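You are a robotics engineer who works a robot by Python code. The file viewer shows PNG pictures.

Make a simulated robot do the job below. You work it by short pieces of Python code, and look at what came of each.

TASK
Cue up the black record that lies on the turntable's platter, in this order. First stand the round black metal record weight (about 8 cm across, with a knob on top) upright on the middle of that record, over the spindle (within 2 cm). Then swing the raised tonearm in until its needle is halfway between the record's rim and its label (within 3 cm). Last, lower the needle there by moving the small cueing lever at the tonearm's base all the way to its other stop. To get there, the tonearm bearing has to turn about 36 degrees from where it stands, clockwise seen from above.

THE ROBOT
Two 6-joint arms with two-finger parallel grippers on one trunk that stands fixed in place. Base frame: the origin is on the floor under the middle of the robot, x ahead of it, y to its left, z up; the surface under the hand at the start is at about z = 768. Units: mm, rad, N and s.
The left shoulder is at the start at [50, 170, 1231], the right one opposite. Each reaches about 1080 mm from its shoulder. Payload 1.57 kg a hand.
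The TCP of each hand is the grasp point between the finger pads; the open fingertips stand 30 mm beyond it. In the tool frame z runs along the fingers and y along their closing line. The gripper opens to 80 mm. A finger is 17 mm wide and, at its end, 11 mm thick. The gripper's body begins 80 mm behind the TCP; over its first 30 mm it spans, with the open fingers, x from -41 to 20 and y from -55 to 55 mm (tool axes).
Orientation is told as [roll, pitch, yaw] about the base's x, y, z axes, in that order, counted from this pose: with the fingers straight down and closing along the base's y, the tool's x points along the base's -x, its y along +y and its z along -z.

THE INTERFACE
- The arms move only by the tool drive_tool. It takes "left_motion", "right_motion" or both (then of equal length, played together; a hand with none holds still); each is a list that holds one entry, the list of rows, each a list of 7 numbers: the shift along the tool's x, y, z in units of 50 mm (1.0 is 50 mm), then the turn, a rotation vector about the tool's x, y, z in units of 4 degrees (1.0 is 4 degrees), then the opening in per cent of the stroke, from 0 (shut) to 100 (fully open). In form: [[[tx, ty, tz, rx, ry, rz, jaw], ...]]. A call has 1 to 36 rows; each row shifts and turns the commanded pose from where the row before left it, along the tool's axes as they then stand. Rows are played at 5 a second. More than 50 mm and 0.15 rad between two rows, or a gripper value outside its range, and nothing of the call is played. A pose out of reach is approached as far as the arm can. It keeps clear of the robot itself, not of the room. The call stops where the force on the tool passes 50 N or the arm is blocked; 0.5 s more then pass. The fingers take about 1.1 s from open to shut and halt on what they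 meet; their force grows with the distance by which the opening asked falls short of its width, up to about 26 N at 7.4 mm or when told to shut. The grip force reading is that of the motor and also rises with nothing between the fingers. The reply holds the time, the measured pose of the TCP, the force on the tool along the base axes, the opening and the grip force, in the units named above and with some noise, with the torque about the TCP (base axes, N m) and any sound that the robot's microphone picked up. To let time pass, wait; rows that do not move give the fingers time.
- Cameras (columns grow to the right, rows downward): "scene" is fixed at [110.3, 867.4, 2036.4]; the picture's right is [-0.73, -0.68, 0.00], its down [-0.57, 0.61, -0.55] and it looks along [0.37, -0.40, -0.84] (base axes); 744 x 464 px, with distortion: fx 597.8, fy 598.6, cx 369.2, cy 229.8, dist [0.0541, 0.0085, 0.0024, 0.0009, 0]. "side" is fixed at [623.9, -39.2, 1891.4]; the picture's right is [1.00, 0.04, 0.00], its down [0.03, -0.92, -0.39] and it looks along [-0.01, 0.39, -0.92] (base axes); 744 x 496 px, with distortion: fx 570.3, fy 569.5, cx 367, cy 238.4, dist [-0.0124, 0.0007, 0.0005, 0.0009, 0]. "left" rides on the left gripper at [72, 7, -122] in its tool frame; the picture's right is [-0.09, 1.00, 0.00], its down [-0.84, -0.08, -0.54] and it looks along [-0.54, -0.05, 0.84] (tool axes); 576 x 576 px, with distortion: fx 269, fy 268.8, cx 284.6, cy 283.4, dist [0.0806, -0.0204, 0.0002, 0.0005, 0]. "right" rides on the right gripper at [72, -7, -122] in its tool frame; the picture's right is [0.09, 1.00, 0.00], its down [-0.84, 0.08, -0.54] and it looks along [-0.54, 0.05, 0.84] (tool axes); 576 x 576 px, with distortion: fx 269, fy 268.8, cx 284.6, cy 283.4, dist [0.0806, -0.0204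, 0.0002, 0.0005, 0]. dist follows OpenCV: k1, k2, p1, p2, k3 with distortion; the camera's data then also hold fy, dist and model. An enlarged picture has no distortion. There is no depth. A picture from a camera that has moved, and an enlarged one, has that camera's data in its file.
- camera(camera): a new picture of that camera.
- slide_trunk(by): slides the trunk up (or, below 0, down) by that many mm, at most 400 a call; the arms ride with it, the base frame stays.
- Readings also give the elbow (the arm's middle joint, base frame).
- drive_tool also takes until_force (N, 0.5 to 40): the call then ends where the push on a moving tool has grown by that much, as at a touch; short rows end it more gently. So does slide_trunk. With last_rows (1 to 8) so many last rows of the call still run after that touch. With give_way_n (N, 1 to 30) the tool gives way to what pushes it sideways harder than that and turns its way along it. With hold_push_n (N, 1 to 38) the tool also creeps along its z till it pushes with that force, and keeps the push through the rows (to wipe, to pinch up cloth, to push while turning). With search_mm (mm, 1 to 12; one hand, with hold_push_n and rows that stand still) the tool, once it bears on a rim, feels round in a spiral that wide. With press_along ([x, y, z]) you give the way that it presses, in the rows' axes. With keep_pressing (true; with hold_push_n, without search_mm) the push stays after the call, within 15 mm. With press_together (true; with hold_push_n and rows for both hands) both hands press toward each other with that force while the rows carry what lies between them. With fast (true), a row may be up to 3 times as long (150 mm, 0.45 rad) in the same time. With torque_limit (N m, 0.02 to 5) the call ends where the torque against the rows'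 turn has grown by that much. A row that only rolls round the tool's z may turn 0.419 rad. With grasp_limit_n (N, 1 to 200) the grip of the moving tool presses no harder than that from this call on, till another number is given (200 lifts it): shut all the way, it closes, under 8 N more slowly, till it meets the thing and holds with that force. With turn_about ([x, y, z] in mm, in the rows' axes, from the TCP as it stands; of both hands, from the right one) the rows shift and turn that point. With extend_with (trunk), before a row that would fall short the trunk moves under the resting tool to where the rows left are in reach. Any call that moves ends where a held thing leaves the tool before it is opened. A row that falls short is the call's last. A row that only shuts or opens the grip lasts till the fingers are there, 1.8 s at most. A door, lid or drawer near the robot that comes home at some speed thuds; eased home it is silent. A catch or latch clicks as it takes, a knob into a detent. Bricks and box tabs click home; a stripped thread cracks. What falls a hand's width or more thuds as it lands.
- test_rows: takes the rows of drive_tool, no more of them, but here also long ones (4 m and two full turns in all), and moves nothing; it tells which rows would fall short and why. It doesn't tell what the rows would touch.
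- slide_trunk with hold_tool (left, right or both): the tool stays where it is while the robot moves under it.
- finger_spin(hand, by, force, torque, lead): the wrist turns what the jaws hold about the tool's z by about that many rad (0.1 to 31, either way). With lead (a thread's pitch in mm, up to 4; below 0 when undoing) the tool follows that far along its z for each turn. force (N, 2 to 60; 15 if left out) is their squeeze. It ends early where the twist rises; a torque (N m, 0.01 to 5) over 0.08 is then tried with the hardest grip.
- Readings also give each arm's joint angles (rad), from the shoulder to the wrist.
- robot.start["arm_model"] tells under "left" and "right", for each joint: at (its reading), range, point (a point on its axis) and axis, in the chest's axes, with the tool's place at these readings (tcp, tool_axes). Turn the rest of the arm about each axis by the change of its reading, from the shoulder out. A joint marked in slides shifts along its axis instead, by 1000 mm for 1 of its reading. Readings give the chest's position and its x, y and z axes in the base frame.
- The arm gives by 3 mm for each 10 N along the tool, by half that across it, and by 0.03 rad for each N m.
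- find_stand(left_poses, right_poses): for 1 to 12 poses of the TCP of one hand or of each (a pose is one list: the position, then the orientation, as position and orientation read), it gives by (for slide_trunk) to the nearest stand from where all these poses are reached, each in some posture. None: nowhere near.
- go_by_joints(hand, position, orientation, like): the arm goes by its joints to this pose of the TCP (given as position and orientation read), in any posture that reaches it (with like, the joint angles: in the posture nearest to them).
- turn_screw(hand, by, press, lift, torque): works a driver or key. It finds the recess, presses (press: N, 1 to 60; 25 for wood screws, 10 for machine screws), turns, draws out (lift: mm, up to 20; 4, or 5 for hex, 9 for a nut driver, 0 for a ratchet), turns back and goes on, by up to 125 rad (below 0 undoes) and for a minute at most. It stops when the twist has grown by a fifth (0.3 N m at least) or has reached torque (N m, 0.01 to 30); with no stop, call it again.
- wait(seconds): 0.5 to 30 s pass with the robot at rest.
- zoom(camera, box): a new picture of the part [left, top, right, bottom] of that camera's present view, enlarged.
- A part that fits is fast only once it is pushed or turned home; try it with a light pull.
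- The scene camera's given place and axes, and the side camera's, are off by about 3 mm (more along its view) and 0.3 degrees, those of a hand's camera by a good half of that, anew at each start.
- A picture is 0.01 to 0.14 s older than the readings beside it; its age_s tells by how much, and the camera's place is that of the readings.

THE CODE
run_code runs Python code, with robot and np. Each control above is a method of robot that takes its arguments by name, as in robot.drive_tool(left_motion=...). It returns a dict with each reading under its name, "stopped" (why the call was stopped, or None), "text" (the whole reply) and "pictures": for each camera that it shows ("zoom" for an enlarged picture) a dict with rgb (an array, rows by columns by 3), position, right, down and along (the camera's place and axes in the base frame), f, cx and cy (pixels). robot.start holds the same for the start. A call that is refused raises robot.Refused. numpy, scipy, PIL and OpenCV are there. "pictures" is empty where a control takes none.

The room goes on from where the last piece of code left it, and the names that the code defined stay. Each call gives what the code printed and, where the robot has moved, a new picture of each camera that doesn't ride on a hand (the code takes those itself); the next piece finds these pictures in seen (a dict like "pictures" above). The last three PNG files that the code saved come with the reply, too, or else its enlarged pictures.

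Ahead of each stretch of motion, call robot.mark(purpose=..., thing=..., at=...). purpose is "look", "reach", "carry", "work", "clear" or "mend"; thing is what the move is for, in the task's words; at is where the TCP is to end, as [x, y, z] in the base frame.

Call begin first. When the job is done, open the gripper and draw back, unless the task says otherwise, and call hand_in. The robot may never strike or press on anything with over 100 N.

Request:
begin()

```text
The code runs in /workdir/runs/start0.
t: 0.0
left_position: [794.4, 169.5, 1009.0]
left_orientation: [0.0, 0.001, 0.0]
left_contact_force: [-0.6, 0.4, -0.2]
left_moment: [0.02, 0.01, -0.04]
left_finger_gap: 80.1
left_grip_force: 0.1
left_joint angles: [0.0, 0.0, 0.141, 0.201, 0.0, -1.571, 0.0]
left_elbow: [691.6, 171.3, 1232.7]
right_position: [793.1, -169.5, 1009.3]
right_orientation: [0.0, 0.002, 0.0]
right_contact_force: [-0.3, -0.1, -0.3]
right_moment: [0.0, -0.03, -0.02]
right_finger_gap: 79.9
right_grip_force: 0.1
right_joint angles: [0.0, 0.0, 0.154, 0.188, 0.0, -1.571, 0.0]
right_elbow: [693.3, -172.2, 1229.4]
trunk travel left (down, up): [-736.0, 234.0]
chest position: [1.1, 0.1, 1229.8]
chest axes: [[1.0, 0.0, -0.0009], [0.0, 1.0, 0.0], [0.0009, 0.0, 1.0]]
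at 0 s; pictures: scene, side
```

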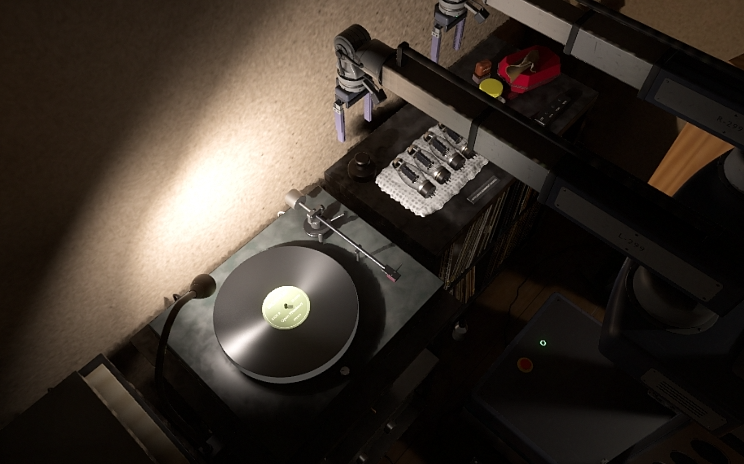

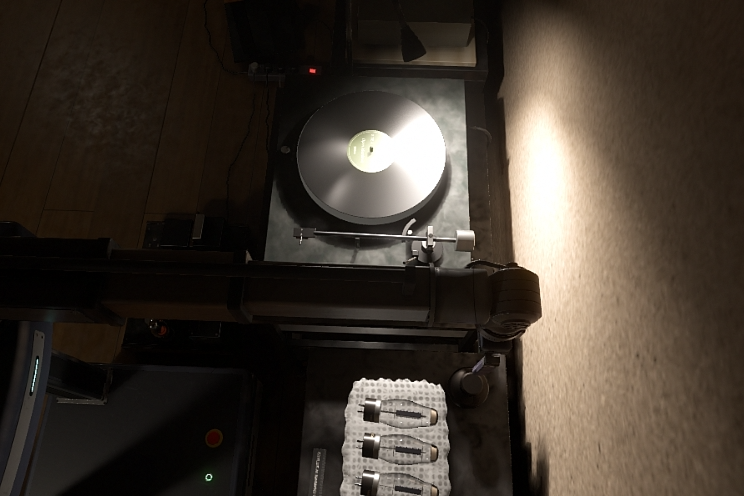

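```python
from PIL import Image
import json
print(robot.start.keys())
print(robot.start['arm_model'])
def save(p,name,gam=1.0):
    a=p['rgb'].astype(float)/255
    Image.fromarray((255*a**gam).astype(np.uint8)).save(name)
z1=robot.zoom(camera='scene',box=[270,170,420,300])['pictures']['zoom']
z2=robot.zoom(camera='side',box=[380,200,490,290])['pictures']['zoom']
z3=robot.zoom(camera='scene',box=[325,135,405,200])['pictures']['zoom']
print({k:v for k,v in z1.items() if k!='rgb'}, z1['rgb'].shape)
save(z1,'z1.png',.6);save(z2,'z2.png',.6);save(z3,'z3.png',.5)
```

```text
dict_keys(['stopped', 'text', 't', 'left_position', 'left_orientation', 'left_contact_force', 'left_moment', 'left_finger_gap', 'left_grip_force', 'left_joint angles', 'left_elbow', 'right_position', 'right_orientation', 'right_contact_force', 'right_moment', 'right_finger_gap', 'right_grip_force', 'right_joint angles', 'right_elbow', 'trunk travel left (down, up)', 'chest position', 'chest axes', 'pictures', 'arm_model'])
{'left': {'at': [0.00017, 0.0, 0.14207, 0.20054, 0.00087, -1.57045, -0.00035], 'range': [[-1.8675, 1.8675], [0.0, 0.0], [0.0, 0.24435], [0.0, 0.24435], [-2.86234, 2.86234], [-2.00713, 2.00713], [-3.00197, 3.00197]], 'point': [[49.0, 170.0, -109.3], [48.9, 170.0, 0.7], [470.9, 170.1, 1.1], [691.3, 170.2, 1.3], [691.3, 170.2, 1.3], [791.3, 170.2, 1.4], [791.4, 170.1, -63.6]], 'axis': [[-0.0009, 0.0, 1.0], [0.0, 0.0, 0.0], [1.0, 0.0003, 0.0009], [1.0, 0.0003, 0.0009], [-1.0, -0.0003, -0.0009], [0.0003, -1.0, 0.0008], [-0.0012, 0.0008, 1.0]], 'slides': [False, False, True, True, False, False, False], 'tcp': [791.6, 170.0, -218.6], 'tool_axes': [[-1.0, 0.0002, -0.0012], [0.0002, 1.0, -0.0008], [0.0012, -0.0008, -1.0]]}, 'right': {'at': [0.0, 0.0, 0.15324, 0.18919, 0.0, -1.5708, 0.0], 'range':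 [[-1.8675, 1.8675], [0.0, 0.0], [0.0, 0.24435], [0.0, 0.24435], [-2.86234, 2.86234], [-2.00713, 2.00713], [-3.00197, 3.00197]], 'point': [[49.0, -170.0, -109.3], [48.9, -170.0, 0.7], [482.2, -170.0, 1.1], [691.4, -170.0, 1.3], [691.4, -170.0, 1.3], [791.4, -170.0, 1.4], [791.5, -170.0, -63.6]], 'axis': [[0.0009, 0.0, -1.0], [0.0, 0.0, 0.0], [1.0, 0.0, 0.0009], [1.0, 0.0, 0.0009], [1.0, 0.0, 0.0009], [0.0, -1.0, 0.0001], [0.0009, -0.0001, -1.0]], 'slides': [False, False, True, True, False, False, False], 'tcp': [791.6, -170.0, -218.6], 'tool_axes': [[-1.0, 0.0001, -0.0009], [0.0001, 1.0, -0.0001], [0.0009, -0.0001, -1.0]]}}
{'position': array([ 110.3,  867.4, 2036.4]), 'right': array([-0.7343, -0.6789,  0.    ]), 'down': array([-0.5673,  0.6137, -0.5491]), 'along': array([ 0.3728, -0.4032, -0.8357]), 'f': 2127.4, 'cx': 457.9, 'cy': 212.6, 'age_s': 0.095} (462, 744, 3)
at 0 s; pictures: z1.png, z2.png, z3.png
```

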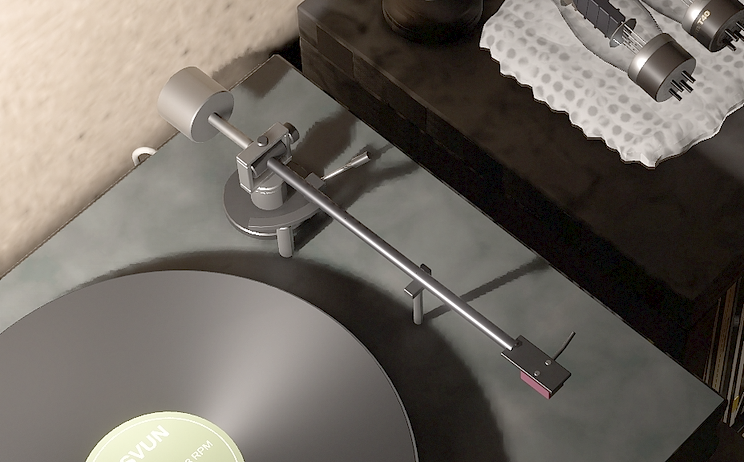

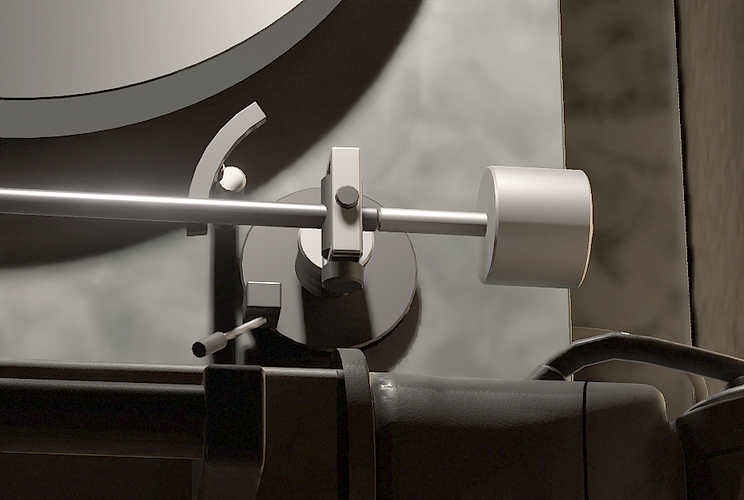

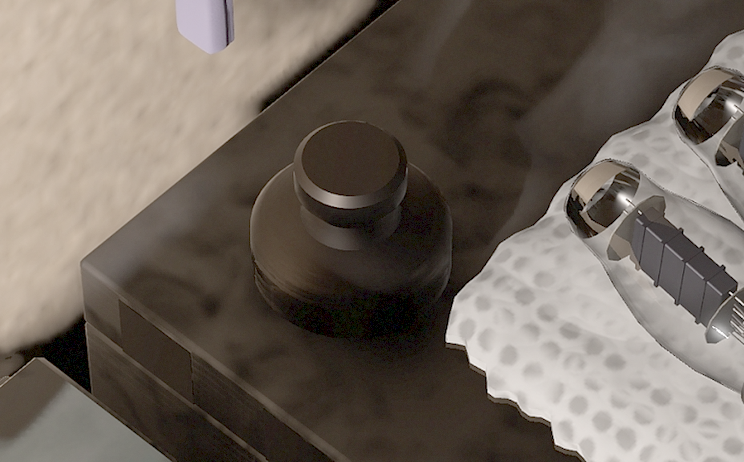

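```python
z4=robot.zoom(camera='side',box=[430,355,510,420])['pictures']['zoom']
z5=robot.zoom(camera='side',box=[335,120,410,180])['pictures']['zoom']
z6=robot.zoom(camera='scene',box=[250,280,325,335])['pictures']['zoom']
save(z4,'z4.png',.5);save(z5,'z5.png',1.3);save(z6,'z6.png',1.2)
```

```text
at 0 s; pictures: z4.png, z5.png, z6.png
```

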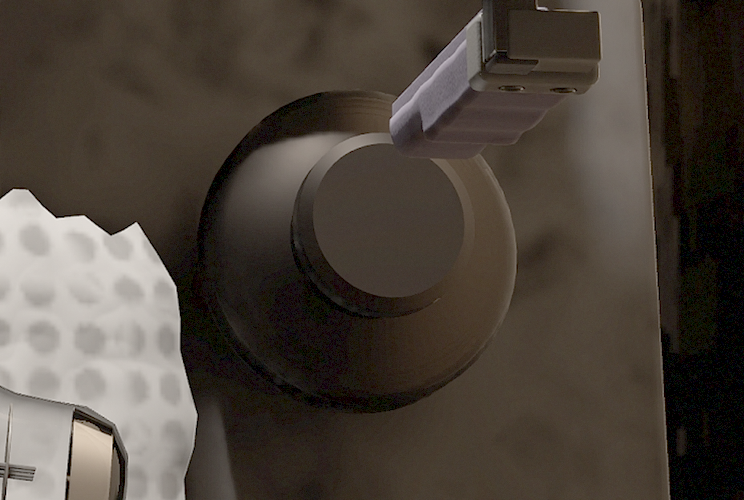

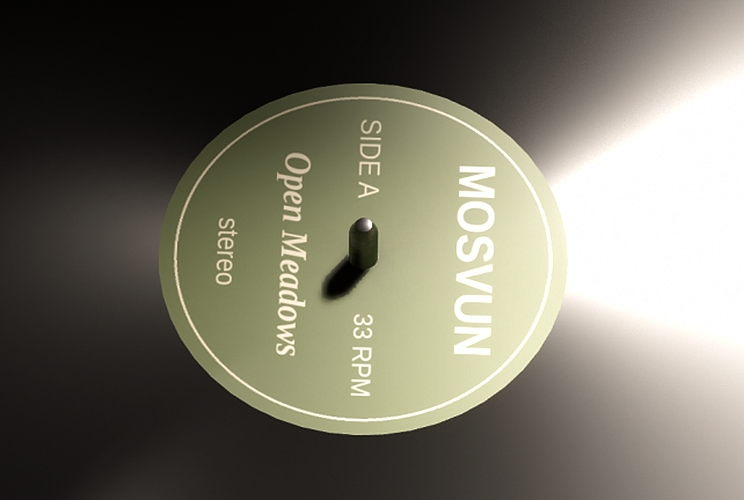

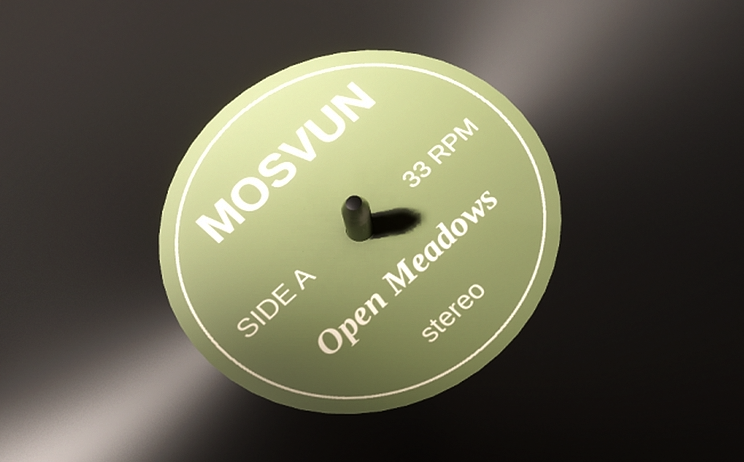

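```python
import cv2
def ray(p,u,v):
    if 'dist' in p and p['dist'] is not None:
        K=np.array([[p['f'],0,p['cx']],[0,p.get('fy',p['f']),p['cy']],[0,0,1]])
        x,y=cv2.undistortPoints(np.array([[[u,v]]],float),K,np.array(p['dist'],float))[0,0]
    else:
        x=(u-p['cx'])/p['f'];y=(v-p['cy'])/p['f']
    d=np.array(p['right'])*x+np.array(p['down'])*y+np.array(p['along'])
    return np.array(p['position'],float),d/np.linalg.norm(d)
def tri(*obs):
    A=np.zeros((3,3));b=np.zeros(3);rs=[]
    for p,u,v in obs:
        o,d=ray(p,u,v);M=np.eye(3)-np.outer(d,d);A+=M;b+=M@o;rs.append((o,M))
    X=np.linalg.solve(A,b)
    return X.round(1),[round(float(np.linalg.norm(M@(X-o))),1) for o,M in rs]
def onz(p,u,v,z):
    o,d=ray(p,u,v);return (o+d*(z-o[2])/d[2]).round(1)
def proj(p,X):
    d=np.array(X,float)-p['position'];c=np.array([d@p['right'],d@p['down'],d@p['along']])
    if 'dist' in p and p['dist'] is not None:
        K=np.array([[p['f'],0,p['cx']],[0,p.get('fy',p['f']),p['cy']],[0,0,1]])
        return cv2.projectPoints(c[None],np.zeros(3),np.zeros(3),K,np.array(p['dist'],float))[0][0,0]
    return np.array([p['cx']+p['f']*c[0]/c[2],p['cy']+p['f']*c[1]/c[2]])
print('knob top',tri((z3,350,158),(z4,389,220)))
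print('spindle tip',tri((z5,364,222),(z6,354,200)))
print('label ctr',tri((z5,363.5,258),(z6,360,231)))
print('bearing top',tri((z1,263,140),(z2,347,195)))
print('lever tip',tri((z1,367,156),(z2,199,349)))
print('lever root',tri((z1,322,179),(z2,264,321)))
print('plinth corner',onz(z1,276,56,730))
z7=robot.zoom(camera='side',box=[275,205,365,270])['pictures']['zoom']
z8=robot.zoom(camera='scene',box=[360,245,420,295])['pictures']['zoom']
z9=robot.zoom(camera='scene',box=[295,195,360,245])['pictures']['zoom']
save(z7,'z7.png',.5);save(z8,'z8.png',.6);save(z9,'z9.png',.6)
```

```text
knob top (array([811.6, 133. , 834.1]), [2.9, 2.9])
spindle tip (array([611.7, 578.1, 915.6]), [1.9, 1.9])
label ctr (array([611.7, 578.6, 898.8]), [2.0, 2.0])
bearing top (array([726.1, 379.9, 937.5]), [2.1, 2.1])
lever tip (array([680.1, 333. , 914.9]), [2.9, 2.9])
lever root (array([703. , 353.7, 888.4]), [2.4, 2.4])
plinth corner [894.4 226.2 730. ]
at 0 s; pictures: z7.png, z8.png, z9.png
```

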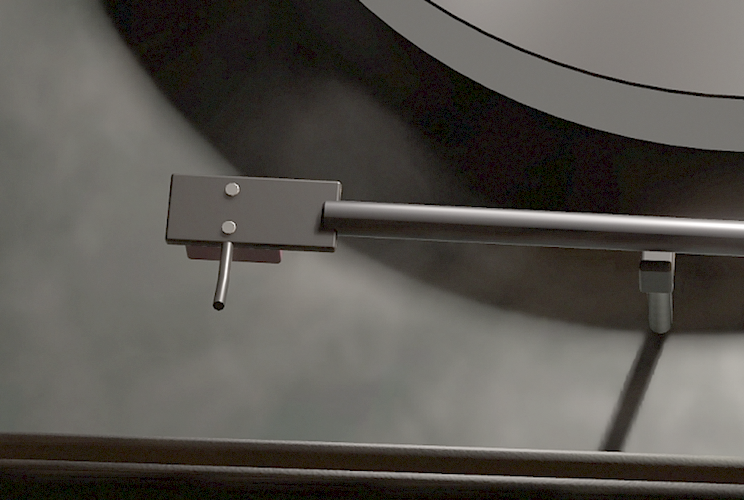

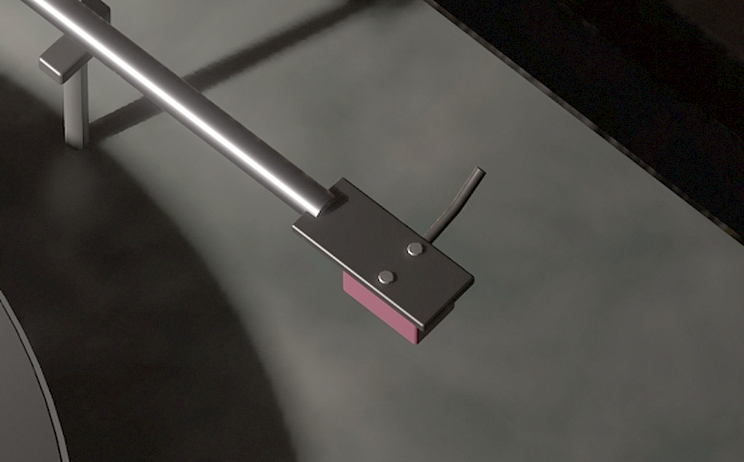

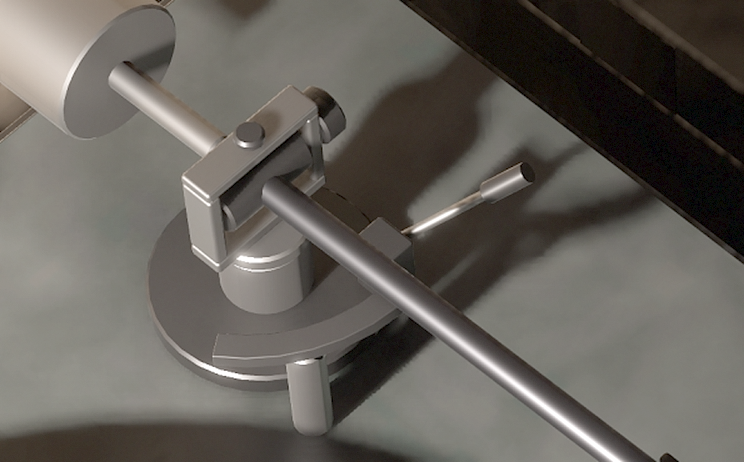

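```python
print('screw in',tri((z7,232,189),(z8,386,277)))
print('screw out',tri((z7,228,227),(z8,415,248)))
print('lift tip',tri((z7,218,305),(z8,480,170)))
print('hs front in',tri((z7,172,175),(z8,423,328)))
print('hs front out',tri((z7,166,240),(z8,474,277)))
print('hs back in',tri((z7,340,182),(z8,293,224)))
print('hs back out',tri((z7,335,247),(z8,343,178)))
print('bearing top',tri((z9,250,132),(z2,347,195)))
print('lever tip',tri((z9,527,172),(z2,199,349)))
print('lever root',tri((z9,408,232),(z2,264,321)))
print('rest foot',tri((z7,659,328),(z8,76,144)))
L=robot.camera(camera='left')['pictures']['left']
Rr=robot.camera(camera='right')['pictures']['right']
print({k:v for k,v in L.items() if k!='rgb'})
save(L,'L.png',.6);save(Rr,'R.png',.6)
S=robot.camera(camera='scene')['pictures']['scene']
Image.fromarray((255*(S['rgb']/255.)**.45).astype(np.uint8)).resize((1488,928),Image.LANCZOS).save('S.png')
```

```text
screw in (array([489.6, 384.8, 931.2]), [2.1, 2.1])
screw out (array([489.6, 374.7, 931.5]), [2.2, 2.2])
lift tip (array([489.9, 352. , 937.8]), [2.4, 2.4])
hs front in (array([474.9, 388.4, 930.3]), [2.3, 2.3])
hs front out (array([475. , 371. , 930.9]), [2.2, 2.2])
hs back in (array([515.1, 388.3, 929.6]), [2.0, 2.0])
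hs back out (array([515. , 371.3, 929.3]), [1.9, 1.9])
bearing top (array([726.3, 379.9, 937.7]), [2.3, 2.3])
lever tip (array([679.5, 332.2, 916.1]), [2.4, 2.4])
lever root (array([702.6, 353.1, 889.4]), [2.0, 2.0])
rest foot (array([592. , 379.7, 865.5]), [2.8, 2.8])
{'position': array([ 721.4,  175.4, 1132.4]), 'right': array([9.270e-02, 9.957e-01, 3.000e-04]), 'down': array([ 0.8365, -0.0781,  0.5422]), 'along': array([ 0.54  , -0.05  , -0.8402]), 'f': 269.0, 'cx': 284.6, 'cy': 283.4, 'fy': 268.8, 'dist': array([ 0.0806, -0.0204,  0.0002,  0.0005,  0.    ]), 'model': 'radial', 'age_s': 0.045}
at 0 s; pictures: L.png, R.png, S.png
```

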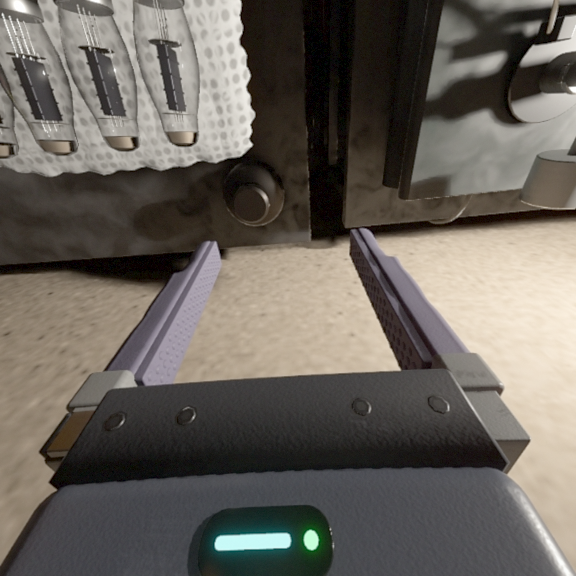

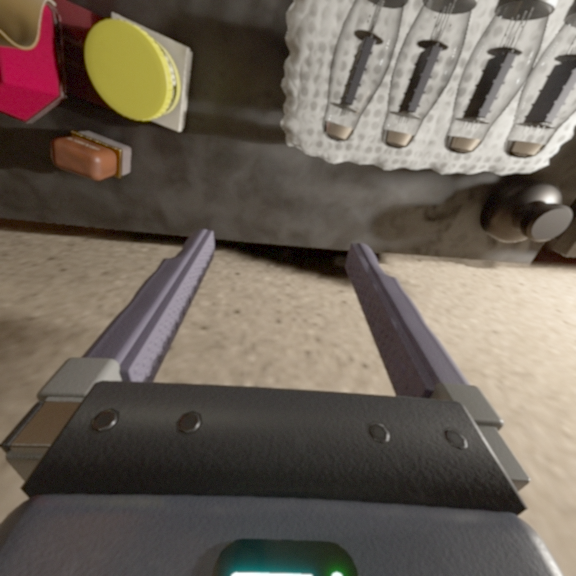

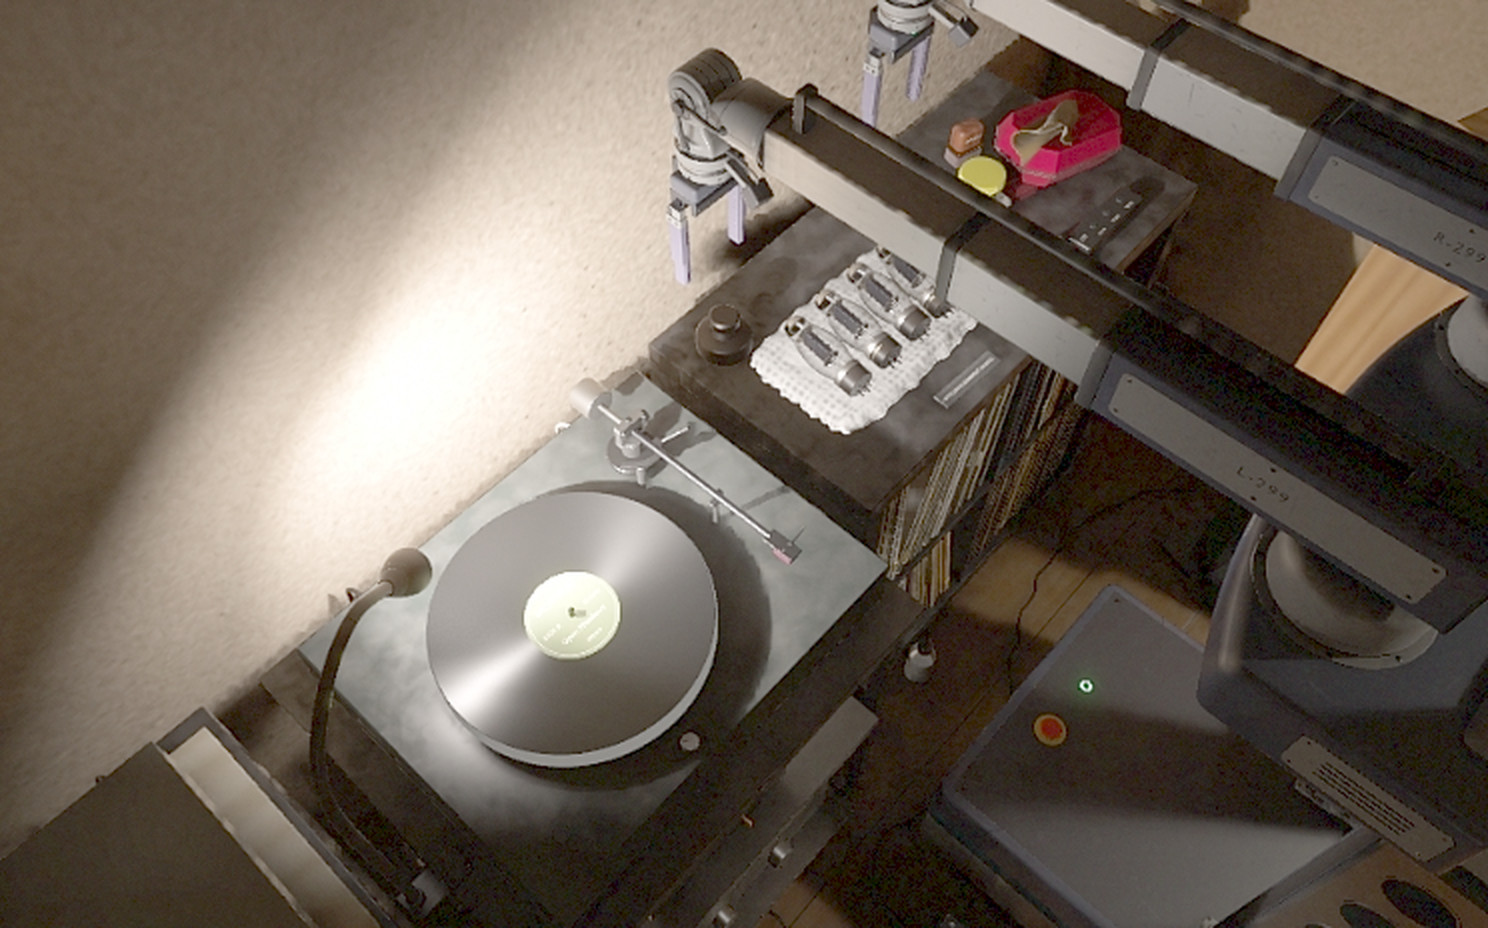

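```python
l1=robot.zoom(camera='left',box=[205,145,305,245])['pictures']['zoom']
r1=robot.zoom(camera='right',box=[470,160,576,266])['pictures']['zoom']
save(l1,'l1.png',.5);save(r1,'r1.png',.5)
D=robot.camera(camera='side')['pictures']['side']
Image.fromarray((255*(D['rgb']/255.)**.45).astype(np.uint8)).resize((1488,992),Image.LANCZOS).save('D.png')
print(robot.test_rows(left_motion=[[[0,0,0.5,0,0,0,100]]*8])['text'])
print(robot.test_rows(left_motion=[[[0,0,-0.5,0,0,0,100]]*8])['text'])
```

```text
left hand would fall short: row 1, 2, 3, 4, 5, 6, 7, 8 (row 1: the arm can't take that pose from this posture; short by 24.0 mm and 0.0 rad; the last pose is in reach with the trunk moved by -200.0 mm; with extend_with the robot looks for a place from which the rows are in reach)
left hand would fall short: row 1, 2, 3, 4, 5, 6, 7, 8 (row 1: the arm can't take that pose from this posture; short by 26.0 mm and 0.0 rad; the last pose is in reach with the trunk moved by 200.0 mm; with extend_with the robot looks for a place from which the rows are in reach)
at 0 s; pictures: scene, side, l1.png, r1.png, D.png
```

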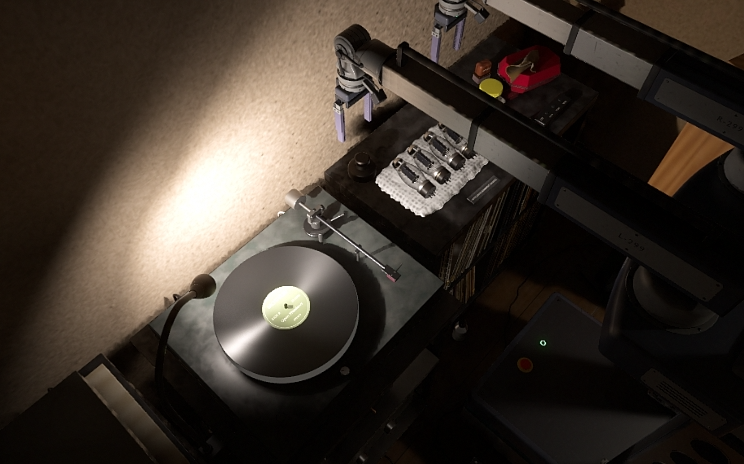

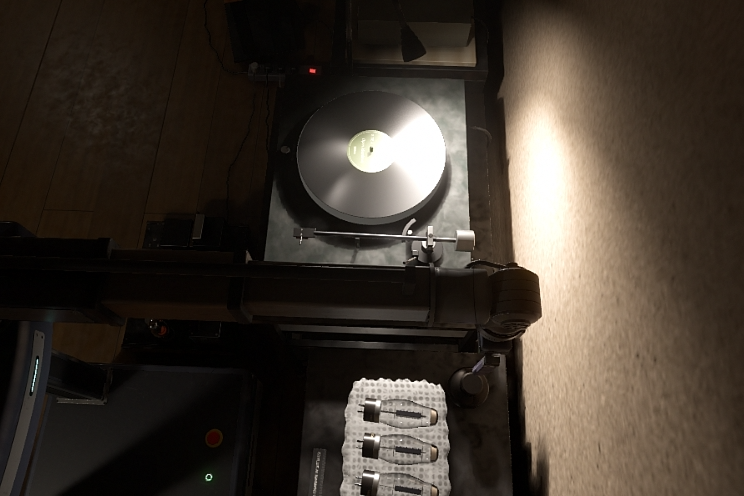

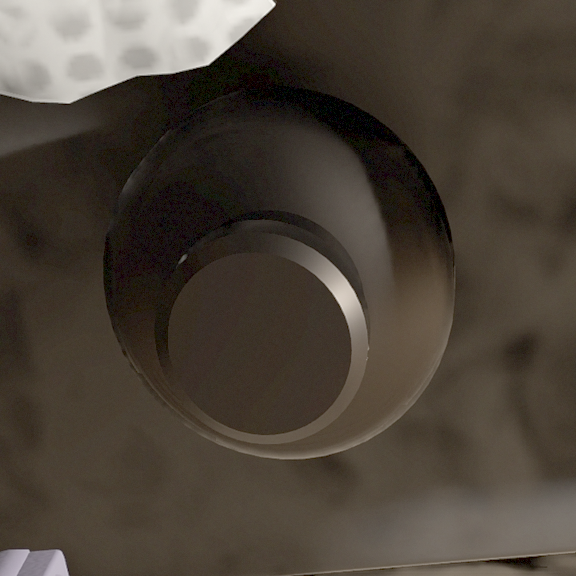

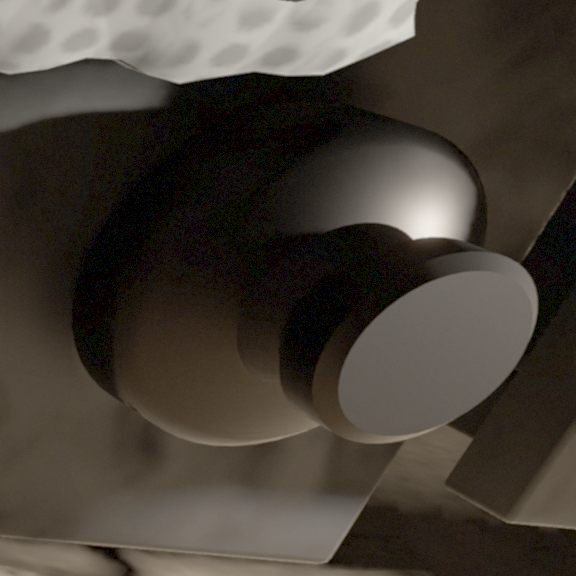

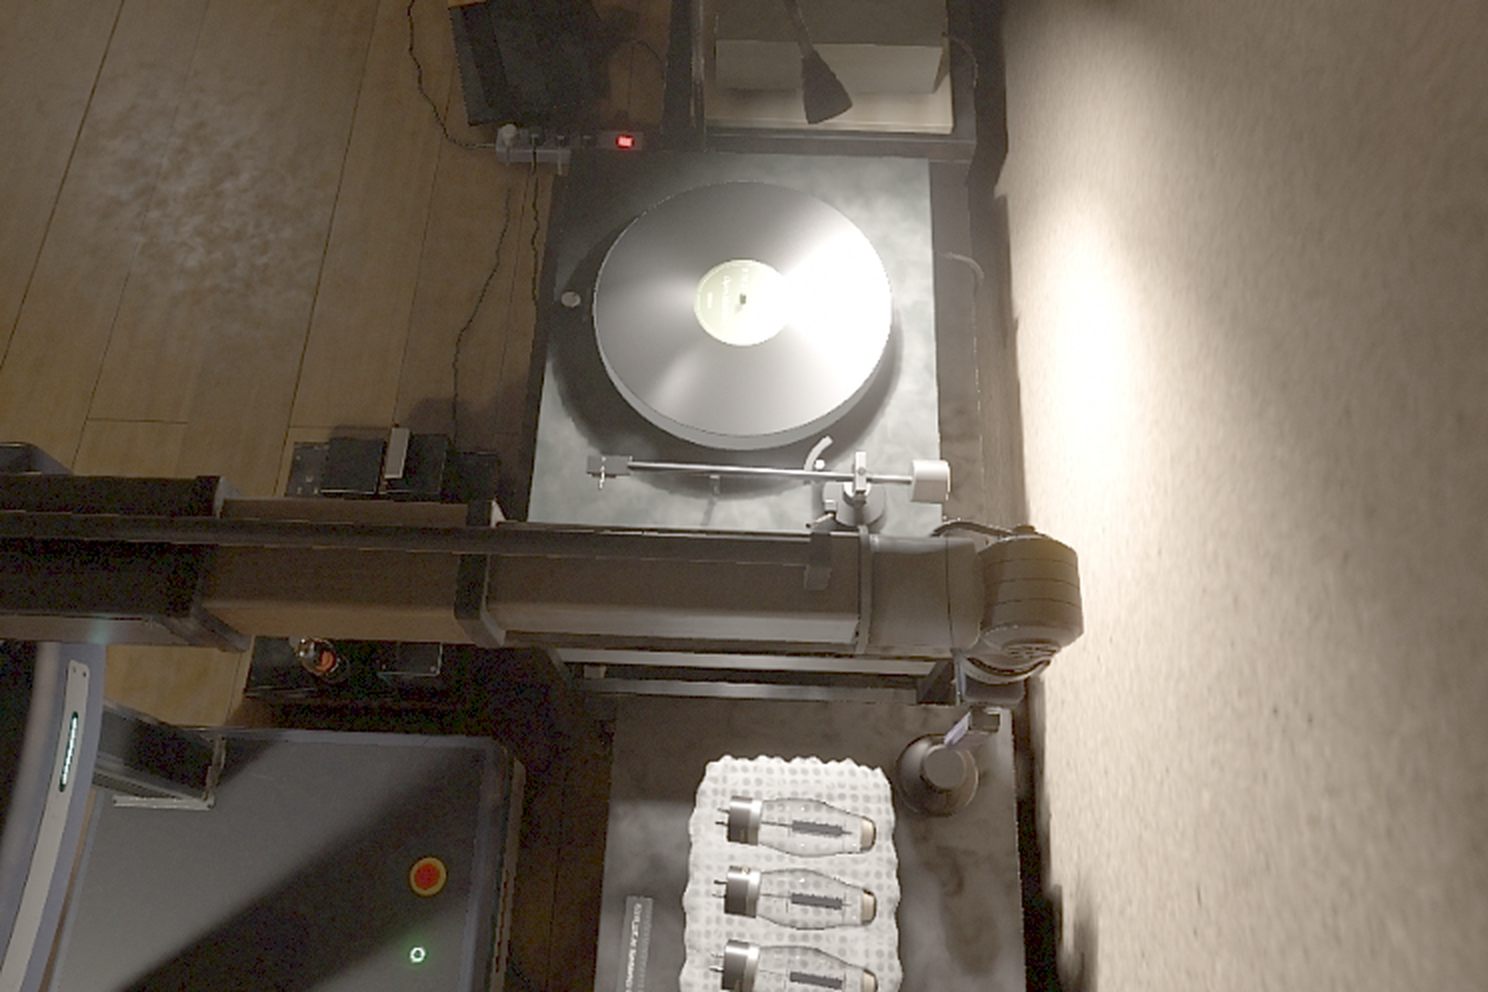

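```python
print('knob hand cams',tri((l1,260,343.5),(r1,436,353)))
print('knob all',tri((l1,260,343.5),(r1,436,353),(z3,350,158),(z4,389,220)))
print('l+scene',tri((l1,260,343.5),(z3,350,158)),'r+side',tri((r1,436,353),(z4,389,220)))
print('lamp head',tri((S,205,285),(D,413,52)), tri((S,190,294),(D,405,26)))
K,_=tri((l1,260,343.5),(r1,436,353))
def overlay(p,circles,name,gam=.5,pts=()):
    im=(255*(p['rgb']/255.)**gam).astype(np.uint8).copy()
    for c,r in circles:
        for t in np.linspace(0,2*np.pi,90):
            u=proj(p,np.array(c)+[r*np.cos(t),r*np.sin(t),0]); cv2.circle(im,(int(round(u[0])),int(round(u[1]))),1,(0,255,0),-1)
    for X in pts:
        u=proj(p,X); cv2.circle(im,(int(round(u[0])),int(round(u[1]))),3,(255,0,0),-1)
    Image.fromarray(im).save(name)
print(onz(l1,168,343,K[2]),onz(l1,352,343,K[2]),onz(l1,155,335,K[2]-4),onz(l1,368,335,K[2]-4),onz(l1,104,275,790),onz(l1,455,275,790))
cs=[(K,17.5),(K-[0,0,3],20.5),(K-[0,0,14],20.5),([K[0],K[1],768],39)]
overlay(r1,cs,'o1.png')
K2=onz(z3,350,158,K[2]);print(K2,onz(z4,389,220,K[2]))
cs=[(K2,17.5),(K2-[0,0,3],20.5),(K2-[0,0,14],20.5),(K2-[0,0,32],17.5),([K2[0],K2[1],768],39)]
overlay(z3,cs,'o2.png')
overlay(Rr,[],'o3.png',.6,pts=[[793+dx,-170+dy,z] for dx in(-9,9) for dy in(-51,-40,40,51) for z in (768,800)])
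```

```text
knob hand cams (array([808.8, 128.7, 830. ]), [0.1, 0.1])
knob all (array([810.8, 130.8, 830.3]), [3.0, 2.4, 5.5, 1.7])
l+scene (array([811.5, 131.2, 832.8]), [4.1, 4.1]) r+side (array([810.3, 132.9, 825.9]), [0.2, 0.2])
lamp head (array([ 682. ,  690.1, 1064. ]), [0.8, 0.8]) (array([ 666.7,  723.8, 1095. ]), [2.9, 2.9])
[806.9 110.9 830. ] [810.2 146.5 830. ] [806.2 107.8 826. ] [810.1 149.5 826. ] [802.4  91.5 790. ] [809.5 166.6 790. ]
[816.9 131.4 830. ] [809.7 132.2 830. ]
at 0 s; pictures: o1.png, o2.png, o3.png
```

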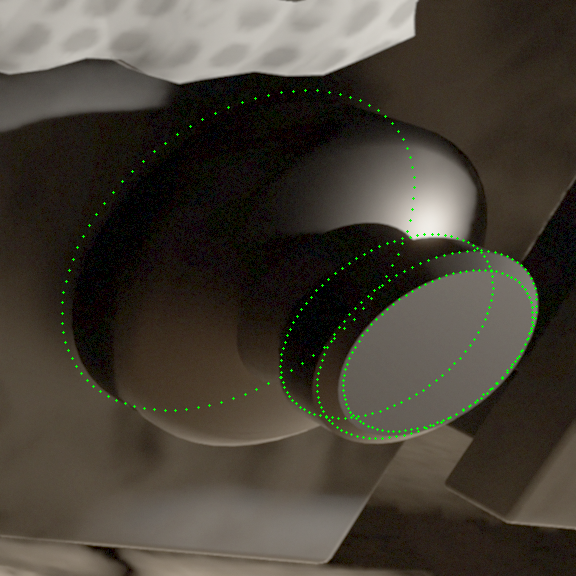

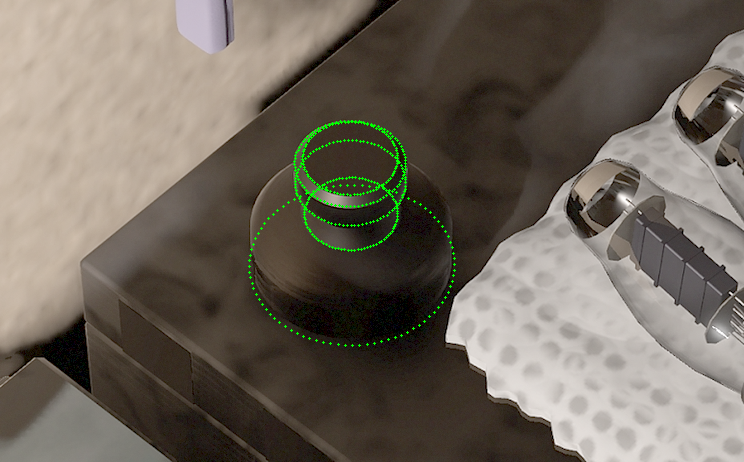

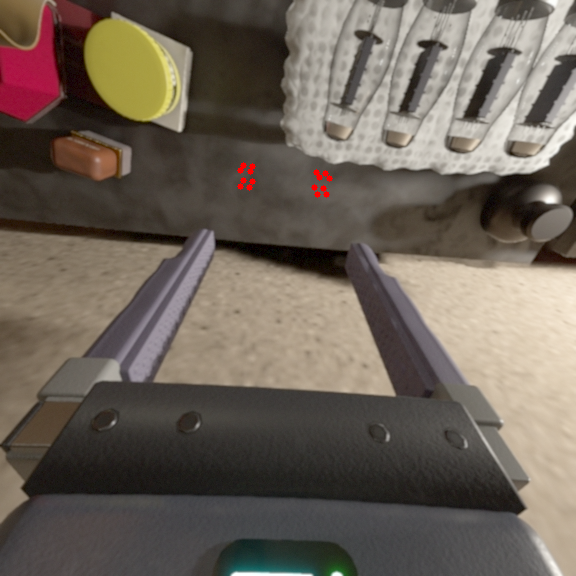

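```python
l2=robot.zoom(camera='left',box=[486,0,576,90])['pictures']['zoom']
save(l2,'l2.png',.5)
z10=robot.zoom(camera='side',box=[395,235,440,270])['pictures']['zoom']
save(z10,'z10.png',.5)
z11=robot.zoom(camera='scene',box=[150,255,250,335])['pictures']['zoom']
save(z11,'z11.png',.5)
```

```text
at 0 s; pictures: l2.png, z10.png, z11.png
```

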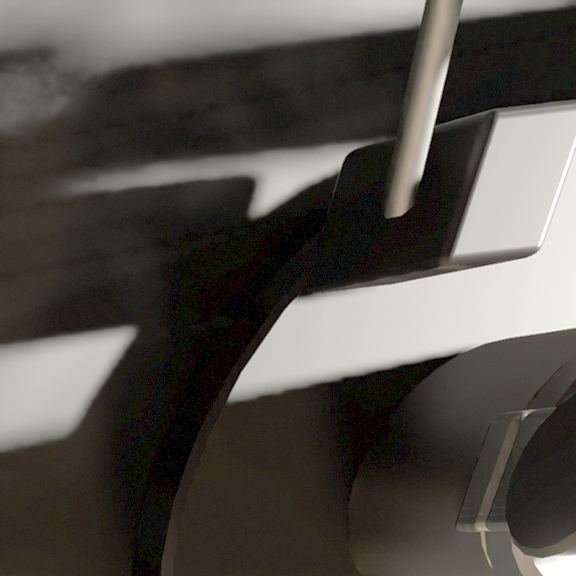

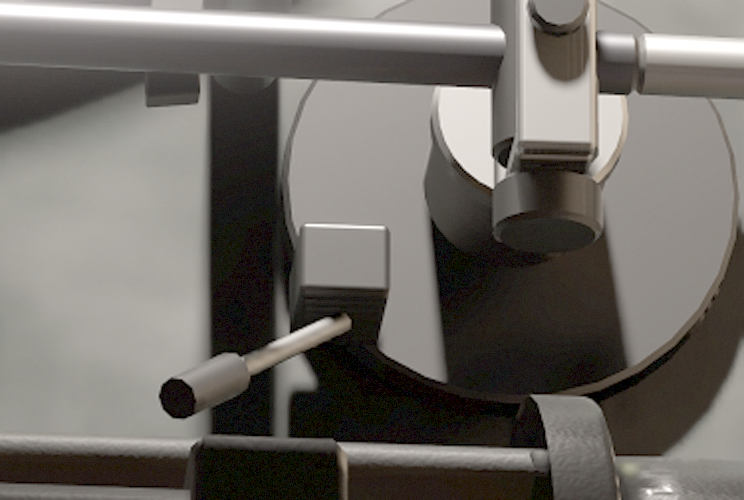

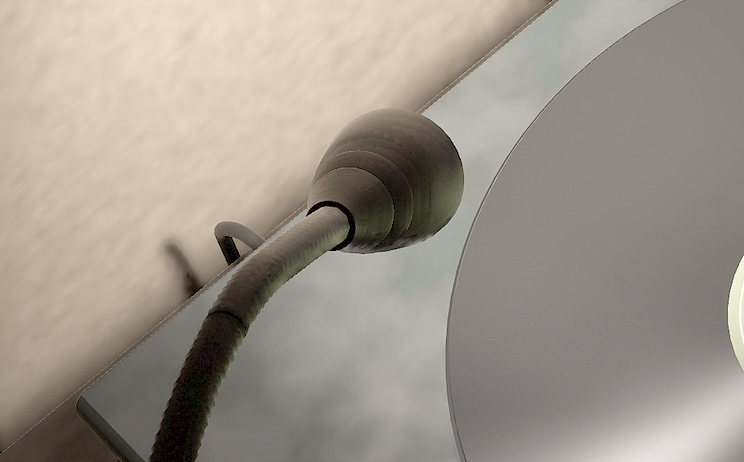

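```python
from scipy.spatial.transform import Rotation as Rot
R0=np.diag([-1.,1,-1])
def Rof(rpy): return Rot.from_euler('xyz',rpy).as_matrix()@R0
last=robot.start
def show(r):
    global last; last=r
    print({k:r[k] for k in ['stopped','t','left_position','left_orientation','left_contact_force','left_moment','left_finger_gap','left_grip_force','right_position','right_contact_force'] if k in r})
    for l in r['text'].splitlines():
        if not any(l.startswith(s) for s in('left_','right_','t:','chest','trunk travel')): print('  >',l)
def rows_from(poses,p0=None,Rr0=None):
    p=np.array(last['left_position'] if p0 is None else p0,float); R=Rof(last['left_orientation']) if Rr0 is None else Rr0
    rows=[]
    for q,Q,j in poses:
        d=R.T@(np.array(q)-p)/50; w=np.degrees(Rot.from_matrix(R.T@Q).as_rotvec())/4
        rows.append([*map(float,d),*map(float,w),float(j)]); p=np.array(q,float);R=Q
    return rows
def ease(n):
    t=np.arange(1,n+1)/n; return t*t*(3-2*t)
def line(xy,yaw,j0,j1,n):
    p=np.array(last['left_position'],float); y0=last['left_orientation'][2]
    q=np.array([xy[0],xy[1],p[2]])
    return rows_from([(p+(q-p)*s,Rof([0,0,y0+(yaw-y0)*s]),j0+(j1-j0)*s) for s in ease(n)],Rr0=Rof([0,0,y0]))
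robot.mark(purpose='reach',thing='record weight',at=[809.5,129.5,834])
show(robot.drive_tool(left_motion=[line([809.5,129.5],0,100,100,4)]))
show(robot.slide_trunk(by=834-last['left_position'][2]))
L=robot.camera(camera='left')['pictures']['left'];save(L,'L.png',.5)
z=robot.zoom(camera='scene',box=[325,125,405,200])['pictures']['zoom'];save(z,'z.png',.5)
```

```text
{'stopped': None, 't': 1.2, 'left_position': [808.3, 131.6, 1009.6], 'left_orientation': [0.0, 0.002, 0.0], 'left_contact_force': [0.5, -0.4, -0.6], 'left_moment': [-0.01, 0.02, 0.04], 'left_finger_gap': 80.1, 'left_grip_force': 0.0, 'right_position': [793.4, -169.6, 1009.2], 'right_contact_force': [0.5, 0.4, 0.1]}
  > left joints allow a turn about the tool's z of: [2.967, -2.967]
{'stopped': None, 't': 3.7, 'left_position': [808.6, 131.1, 834.0], 'left_orientation': [0.0, 0.002, 0.0], 'left_contact_force': [0.3, -0.7, -0.1], 'left_moment': [0.01, 0.0, -0.01], 'left_finger_gap': 80.1, 'left_grip_force': 0.0, 'right_position': [793.7, -170.8, 834.4], 'right_contact_force': [-0.5, -0.3, 0.3]}
at 4 s; pictures: scene, side, L.png, z.png
```

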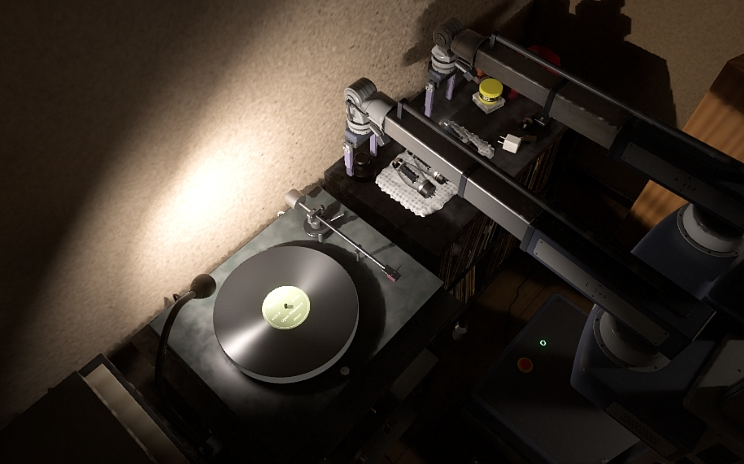

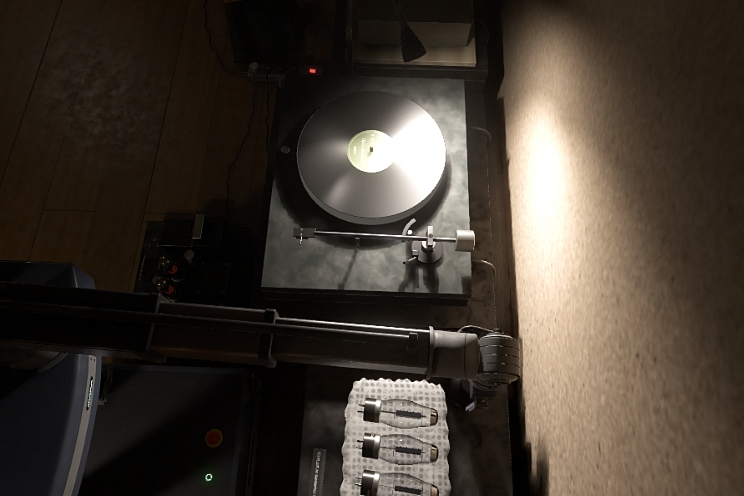

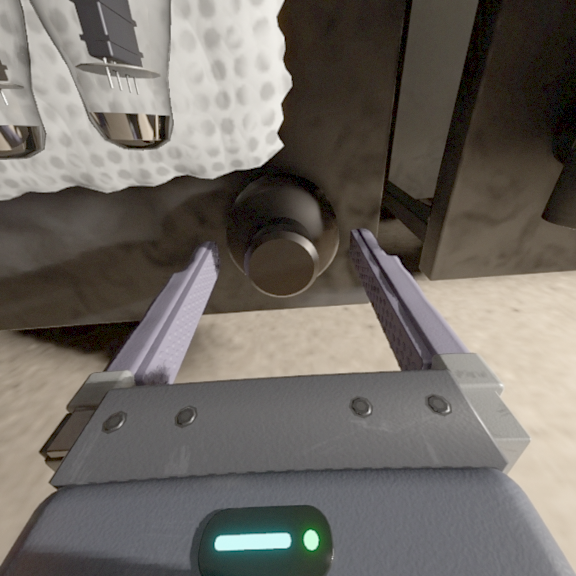

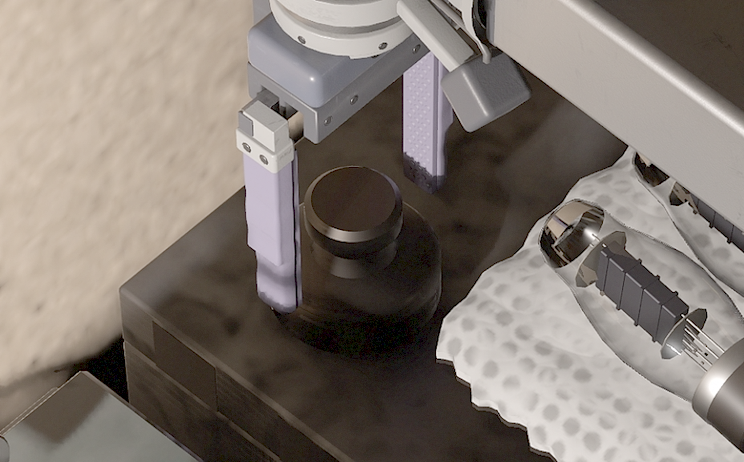

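```python
l3=robot.zoom(camera='left',box=[190,150,380,340])['pictures']['zoom']
P=np.array(last['left_position'])
overlay(l3,[(K,17.7)],'l3.png',.5,pts=[P+[dx,dy,-30] for dx in(-8.5,8.5) for dy in(-40,40)])
```

```text
at 4 s; pictures: l3.png
```

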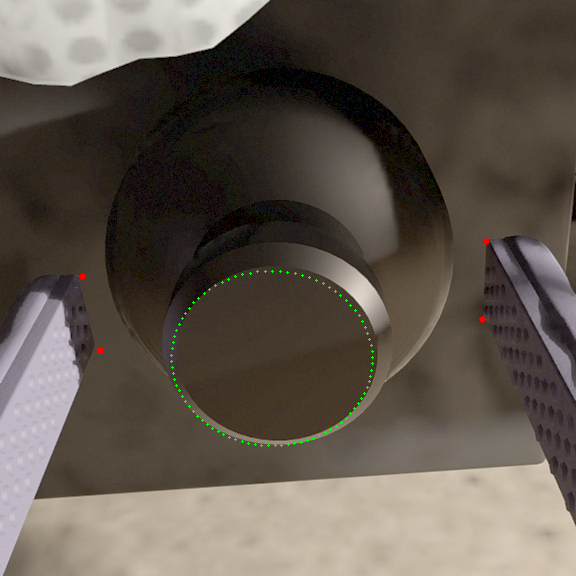

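```python
show(robot.drive_tool(left_motion=[[[0,0,0,0,0,0,0]]]))
if 36<last['left_finger_gap']<46:
    robot.mark(purpose='carry',thing='record weight',at=[610,576,962])
    show(robot.slide_trunk(by=200))
L=robot.camera(camera='left')['pictures']['left'];save(L,'L.png',.5)
```

```text
{'stopped': None, 't': 4.9, 'left_position': [808.5, 131.3, 833.8], 'left_orientation': [0.001, 0.003, 0.001], 'left_contact_force': [-0.8, -1.0, 0.1], 'left_moment': [0.04, 0.04, 0.0], 'left_finger_gap': 39.6, 'left_grip_force': 25.8, 'right_position': [793.8, -170.8, 834.2], 'right_contact_force': [0.5, 0.4, 0.0]}
  > left joints allow a turn about the tool's z of: [2.967, -2.967]
{'stopped': None, 't': 7.8, 'left_position': [809.5, 130.9, 1034.2], 'left_orientation': [-0.001, 0.005, 0.001], 'left_contact_force': [-1.0, 0.4, -4.0], 'left_moment': [0.03, 0.01, 0.01], 'left_finger_gap': 39.6, 'left_grip_force': 26.3, 'right_position': [794.3, -169.7, 1033.0], 'right_contact_force': [-1.0, -0.1, -0.2]}
at 8 s; pictures: scene, side, L.png
```

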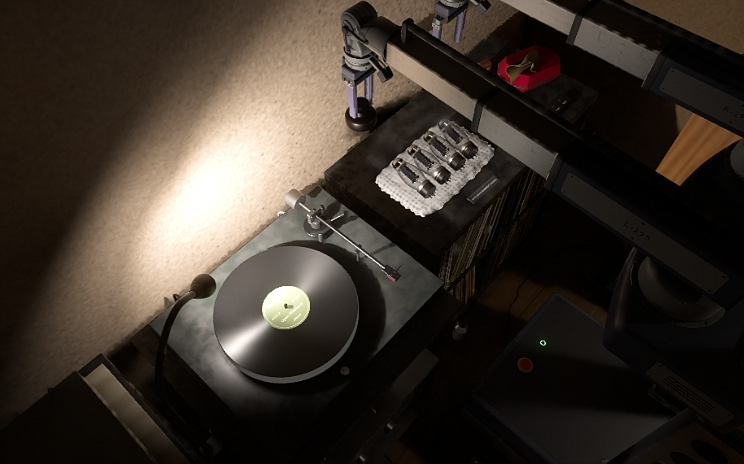

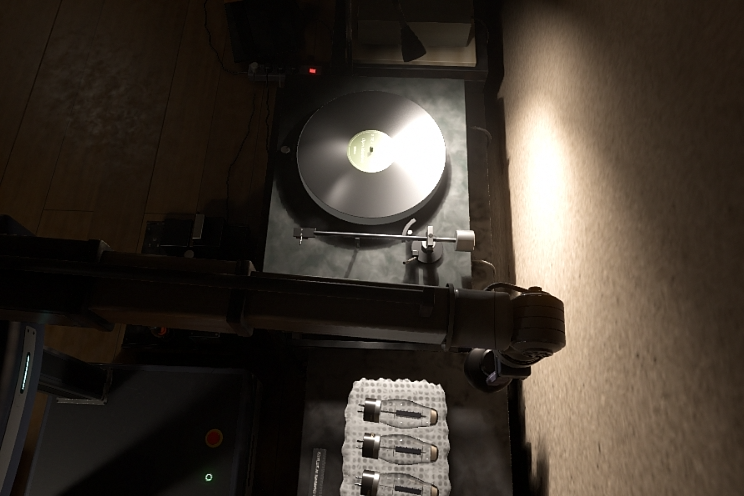

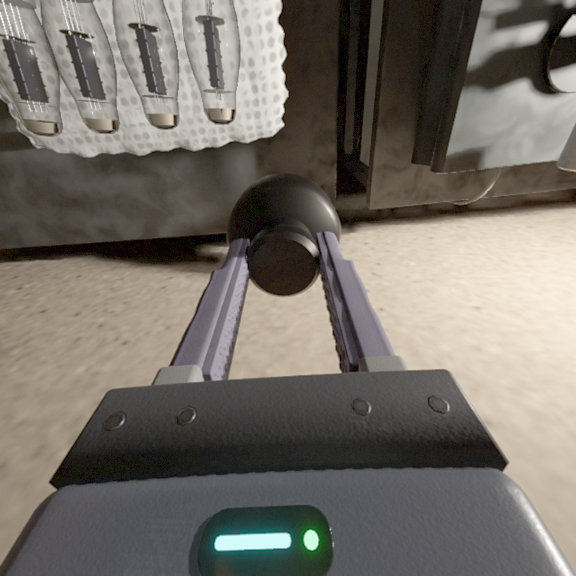

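```python
rows=line([646,494],0.5,0,0,15)
print(robot.test_rows(left_motion=[rows])['text'])
show(robot.drive_tool(left_motion=[rows]))
L4=robot.camera(camera='left')['pictures']['left'];save(L4,'L.png',.7)
u=proj(L4,[609,576,897]);print(u)
l4=robot.zoom(camera='left',box=[int(u[0]-65),int(u[1]-65),int(u[0]+65),int(u[1]+65)])['pictures']['zoom'];save(l4,'l4.png',1.2)
l5=robot.zoom(camera='left',box=[190,150,380,340])['pictures']['zoom'];save(l5,'l5.png',.5)
```

```text
every row is in reach
{'stopped': None, 't': 11.3, 'left_position': [645.1, 496.6, 1035.1], 'left_orientation': [-0.003, 0.001, 0.497], 'left_contact_force': [-0.4, -1.2, -5.0], 'left_moment': [-0.03, 0.0, -0.01], 'left_finger_gap': 39.6, 'left_grip_force': 26.2, 'right_position': [794.1, -169.2, 1034.1], 'right_contact_force': [-0.3, -0.4, 0.5]}
  > left joints allow a turn about the tool's z of: [2.967, -2.967]
[377.9901717  196.70351353]
at 11 s; pictures: scene, side, L.png, l4.png, l5.png
```

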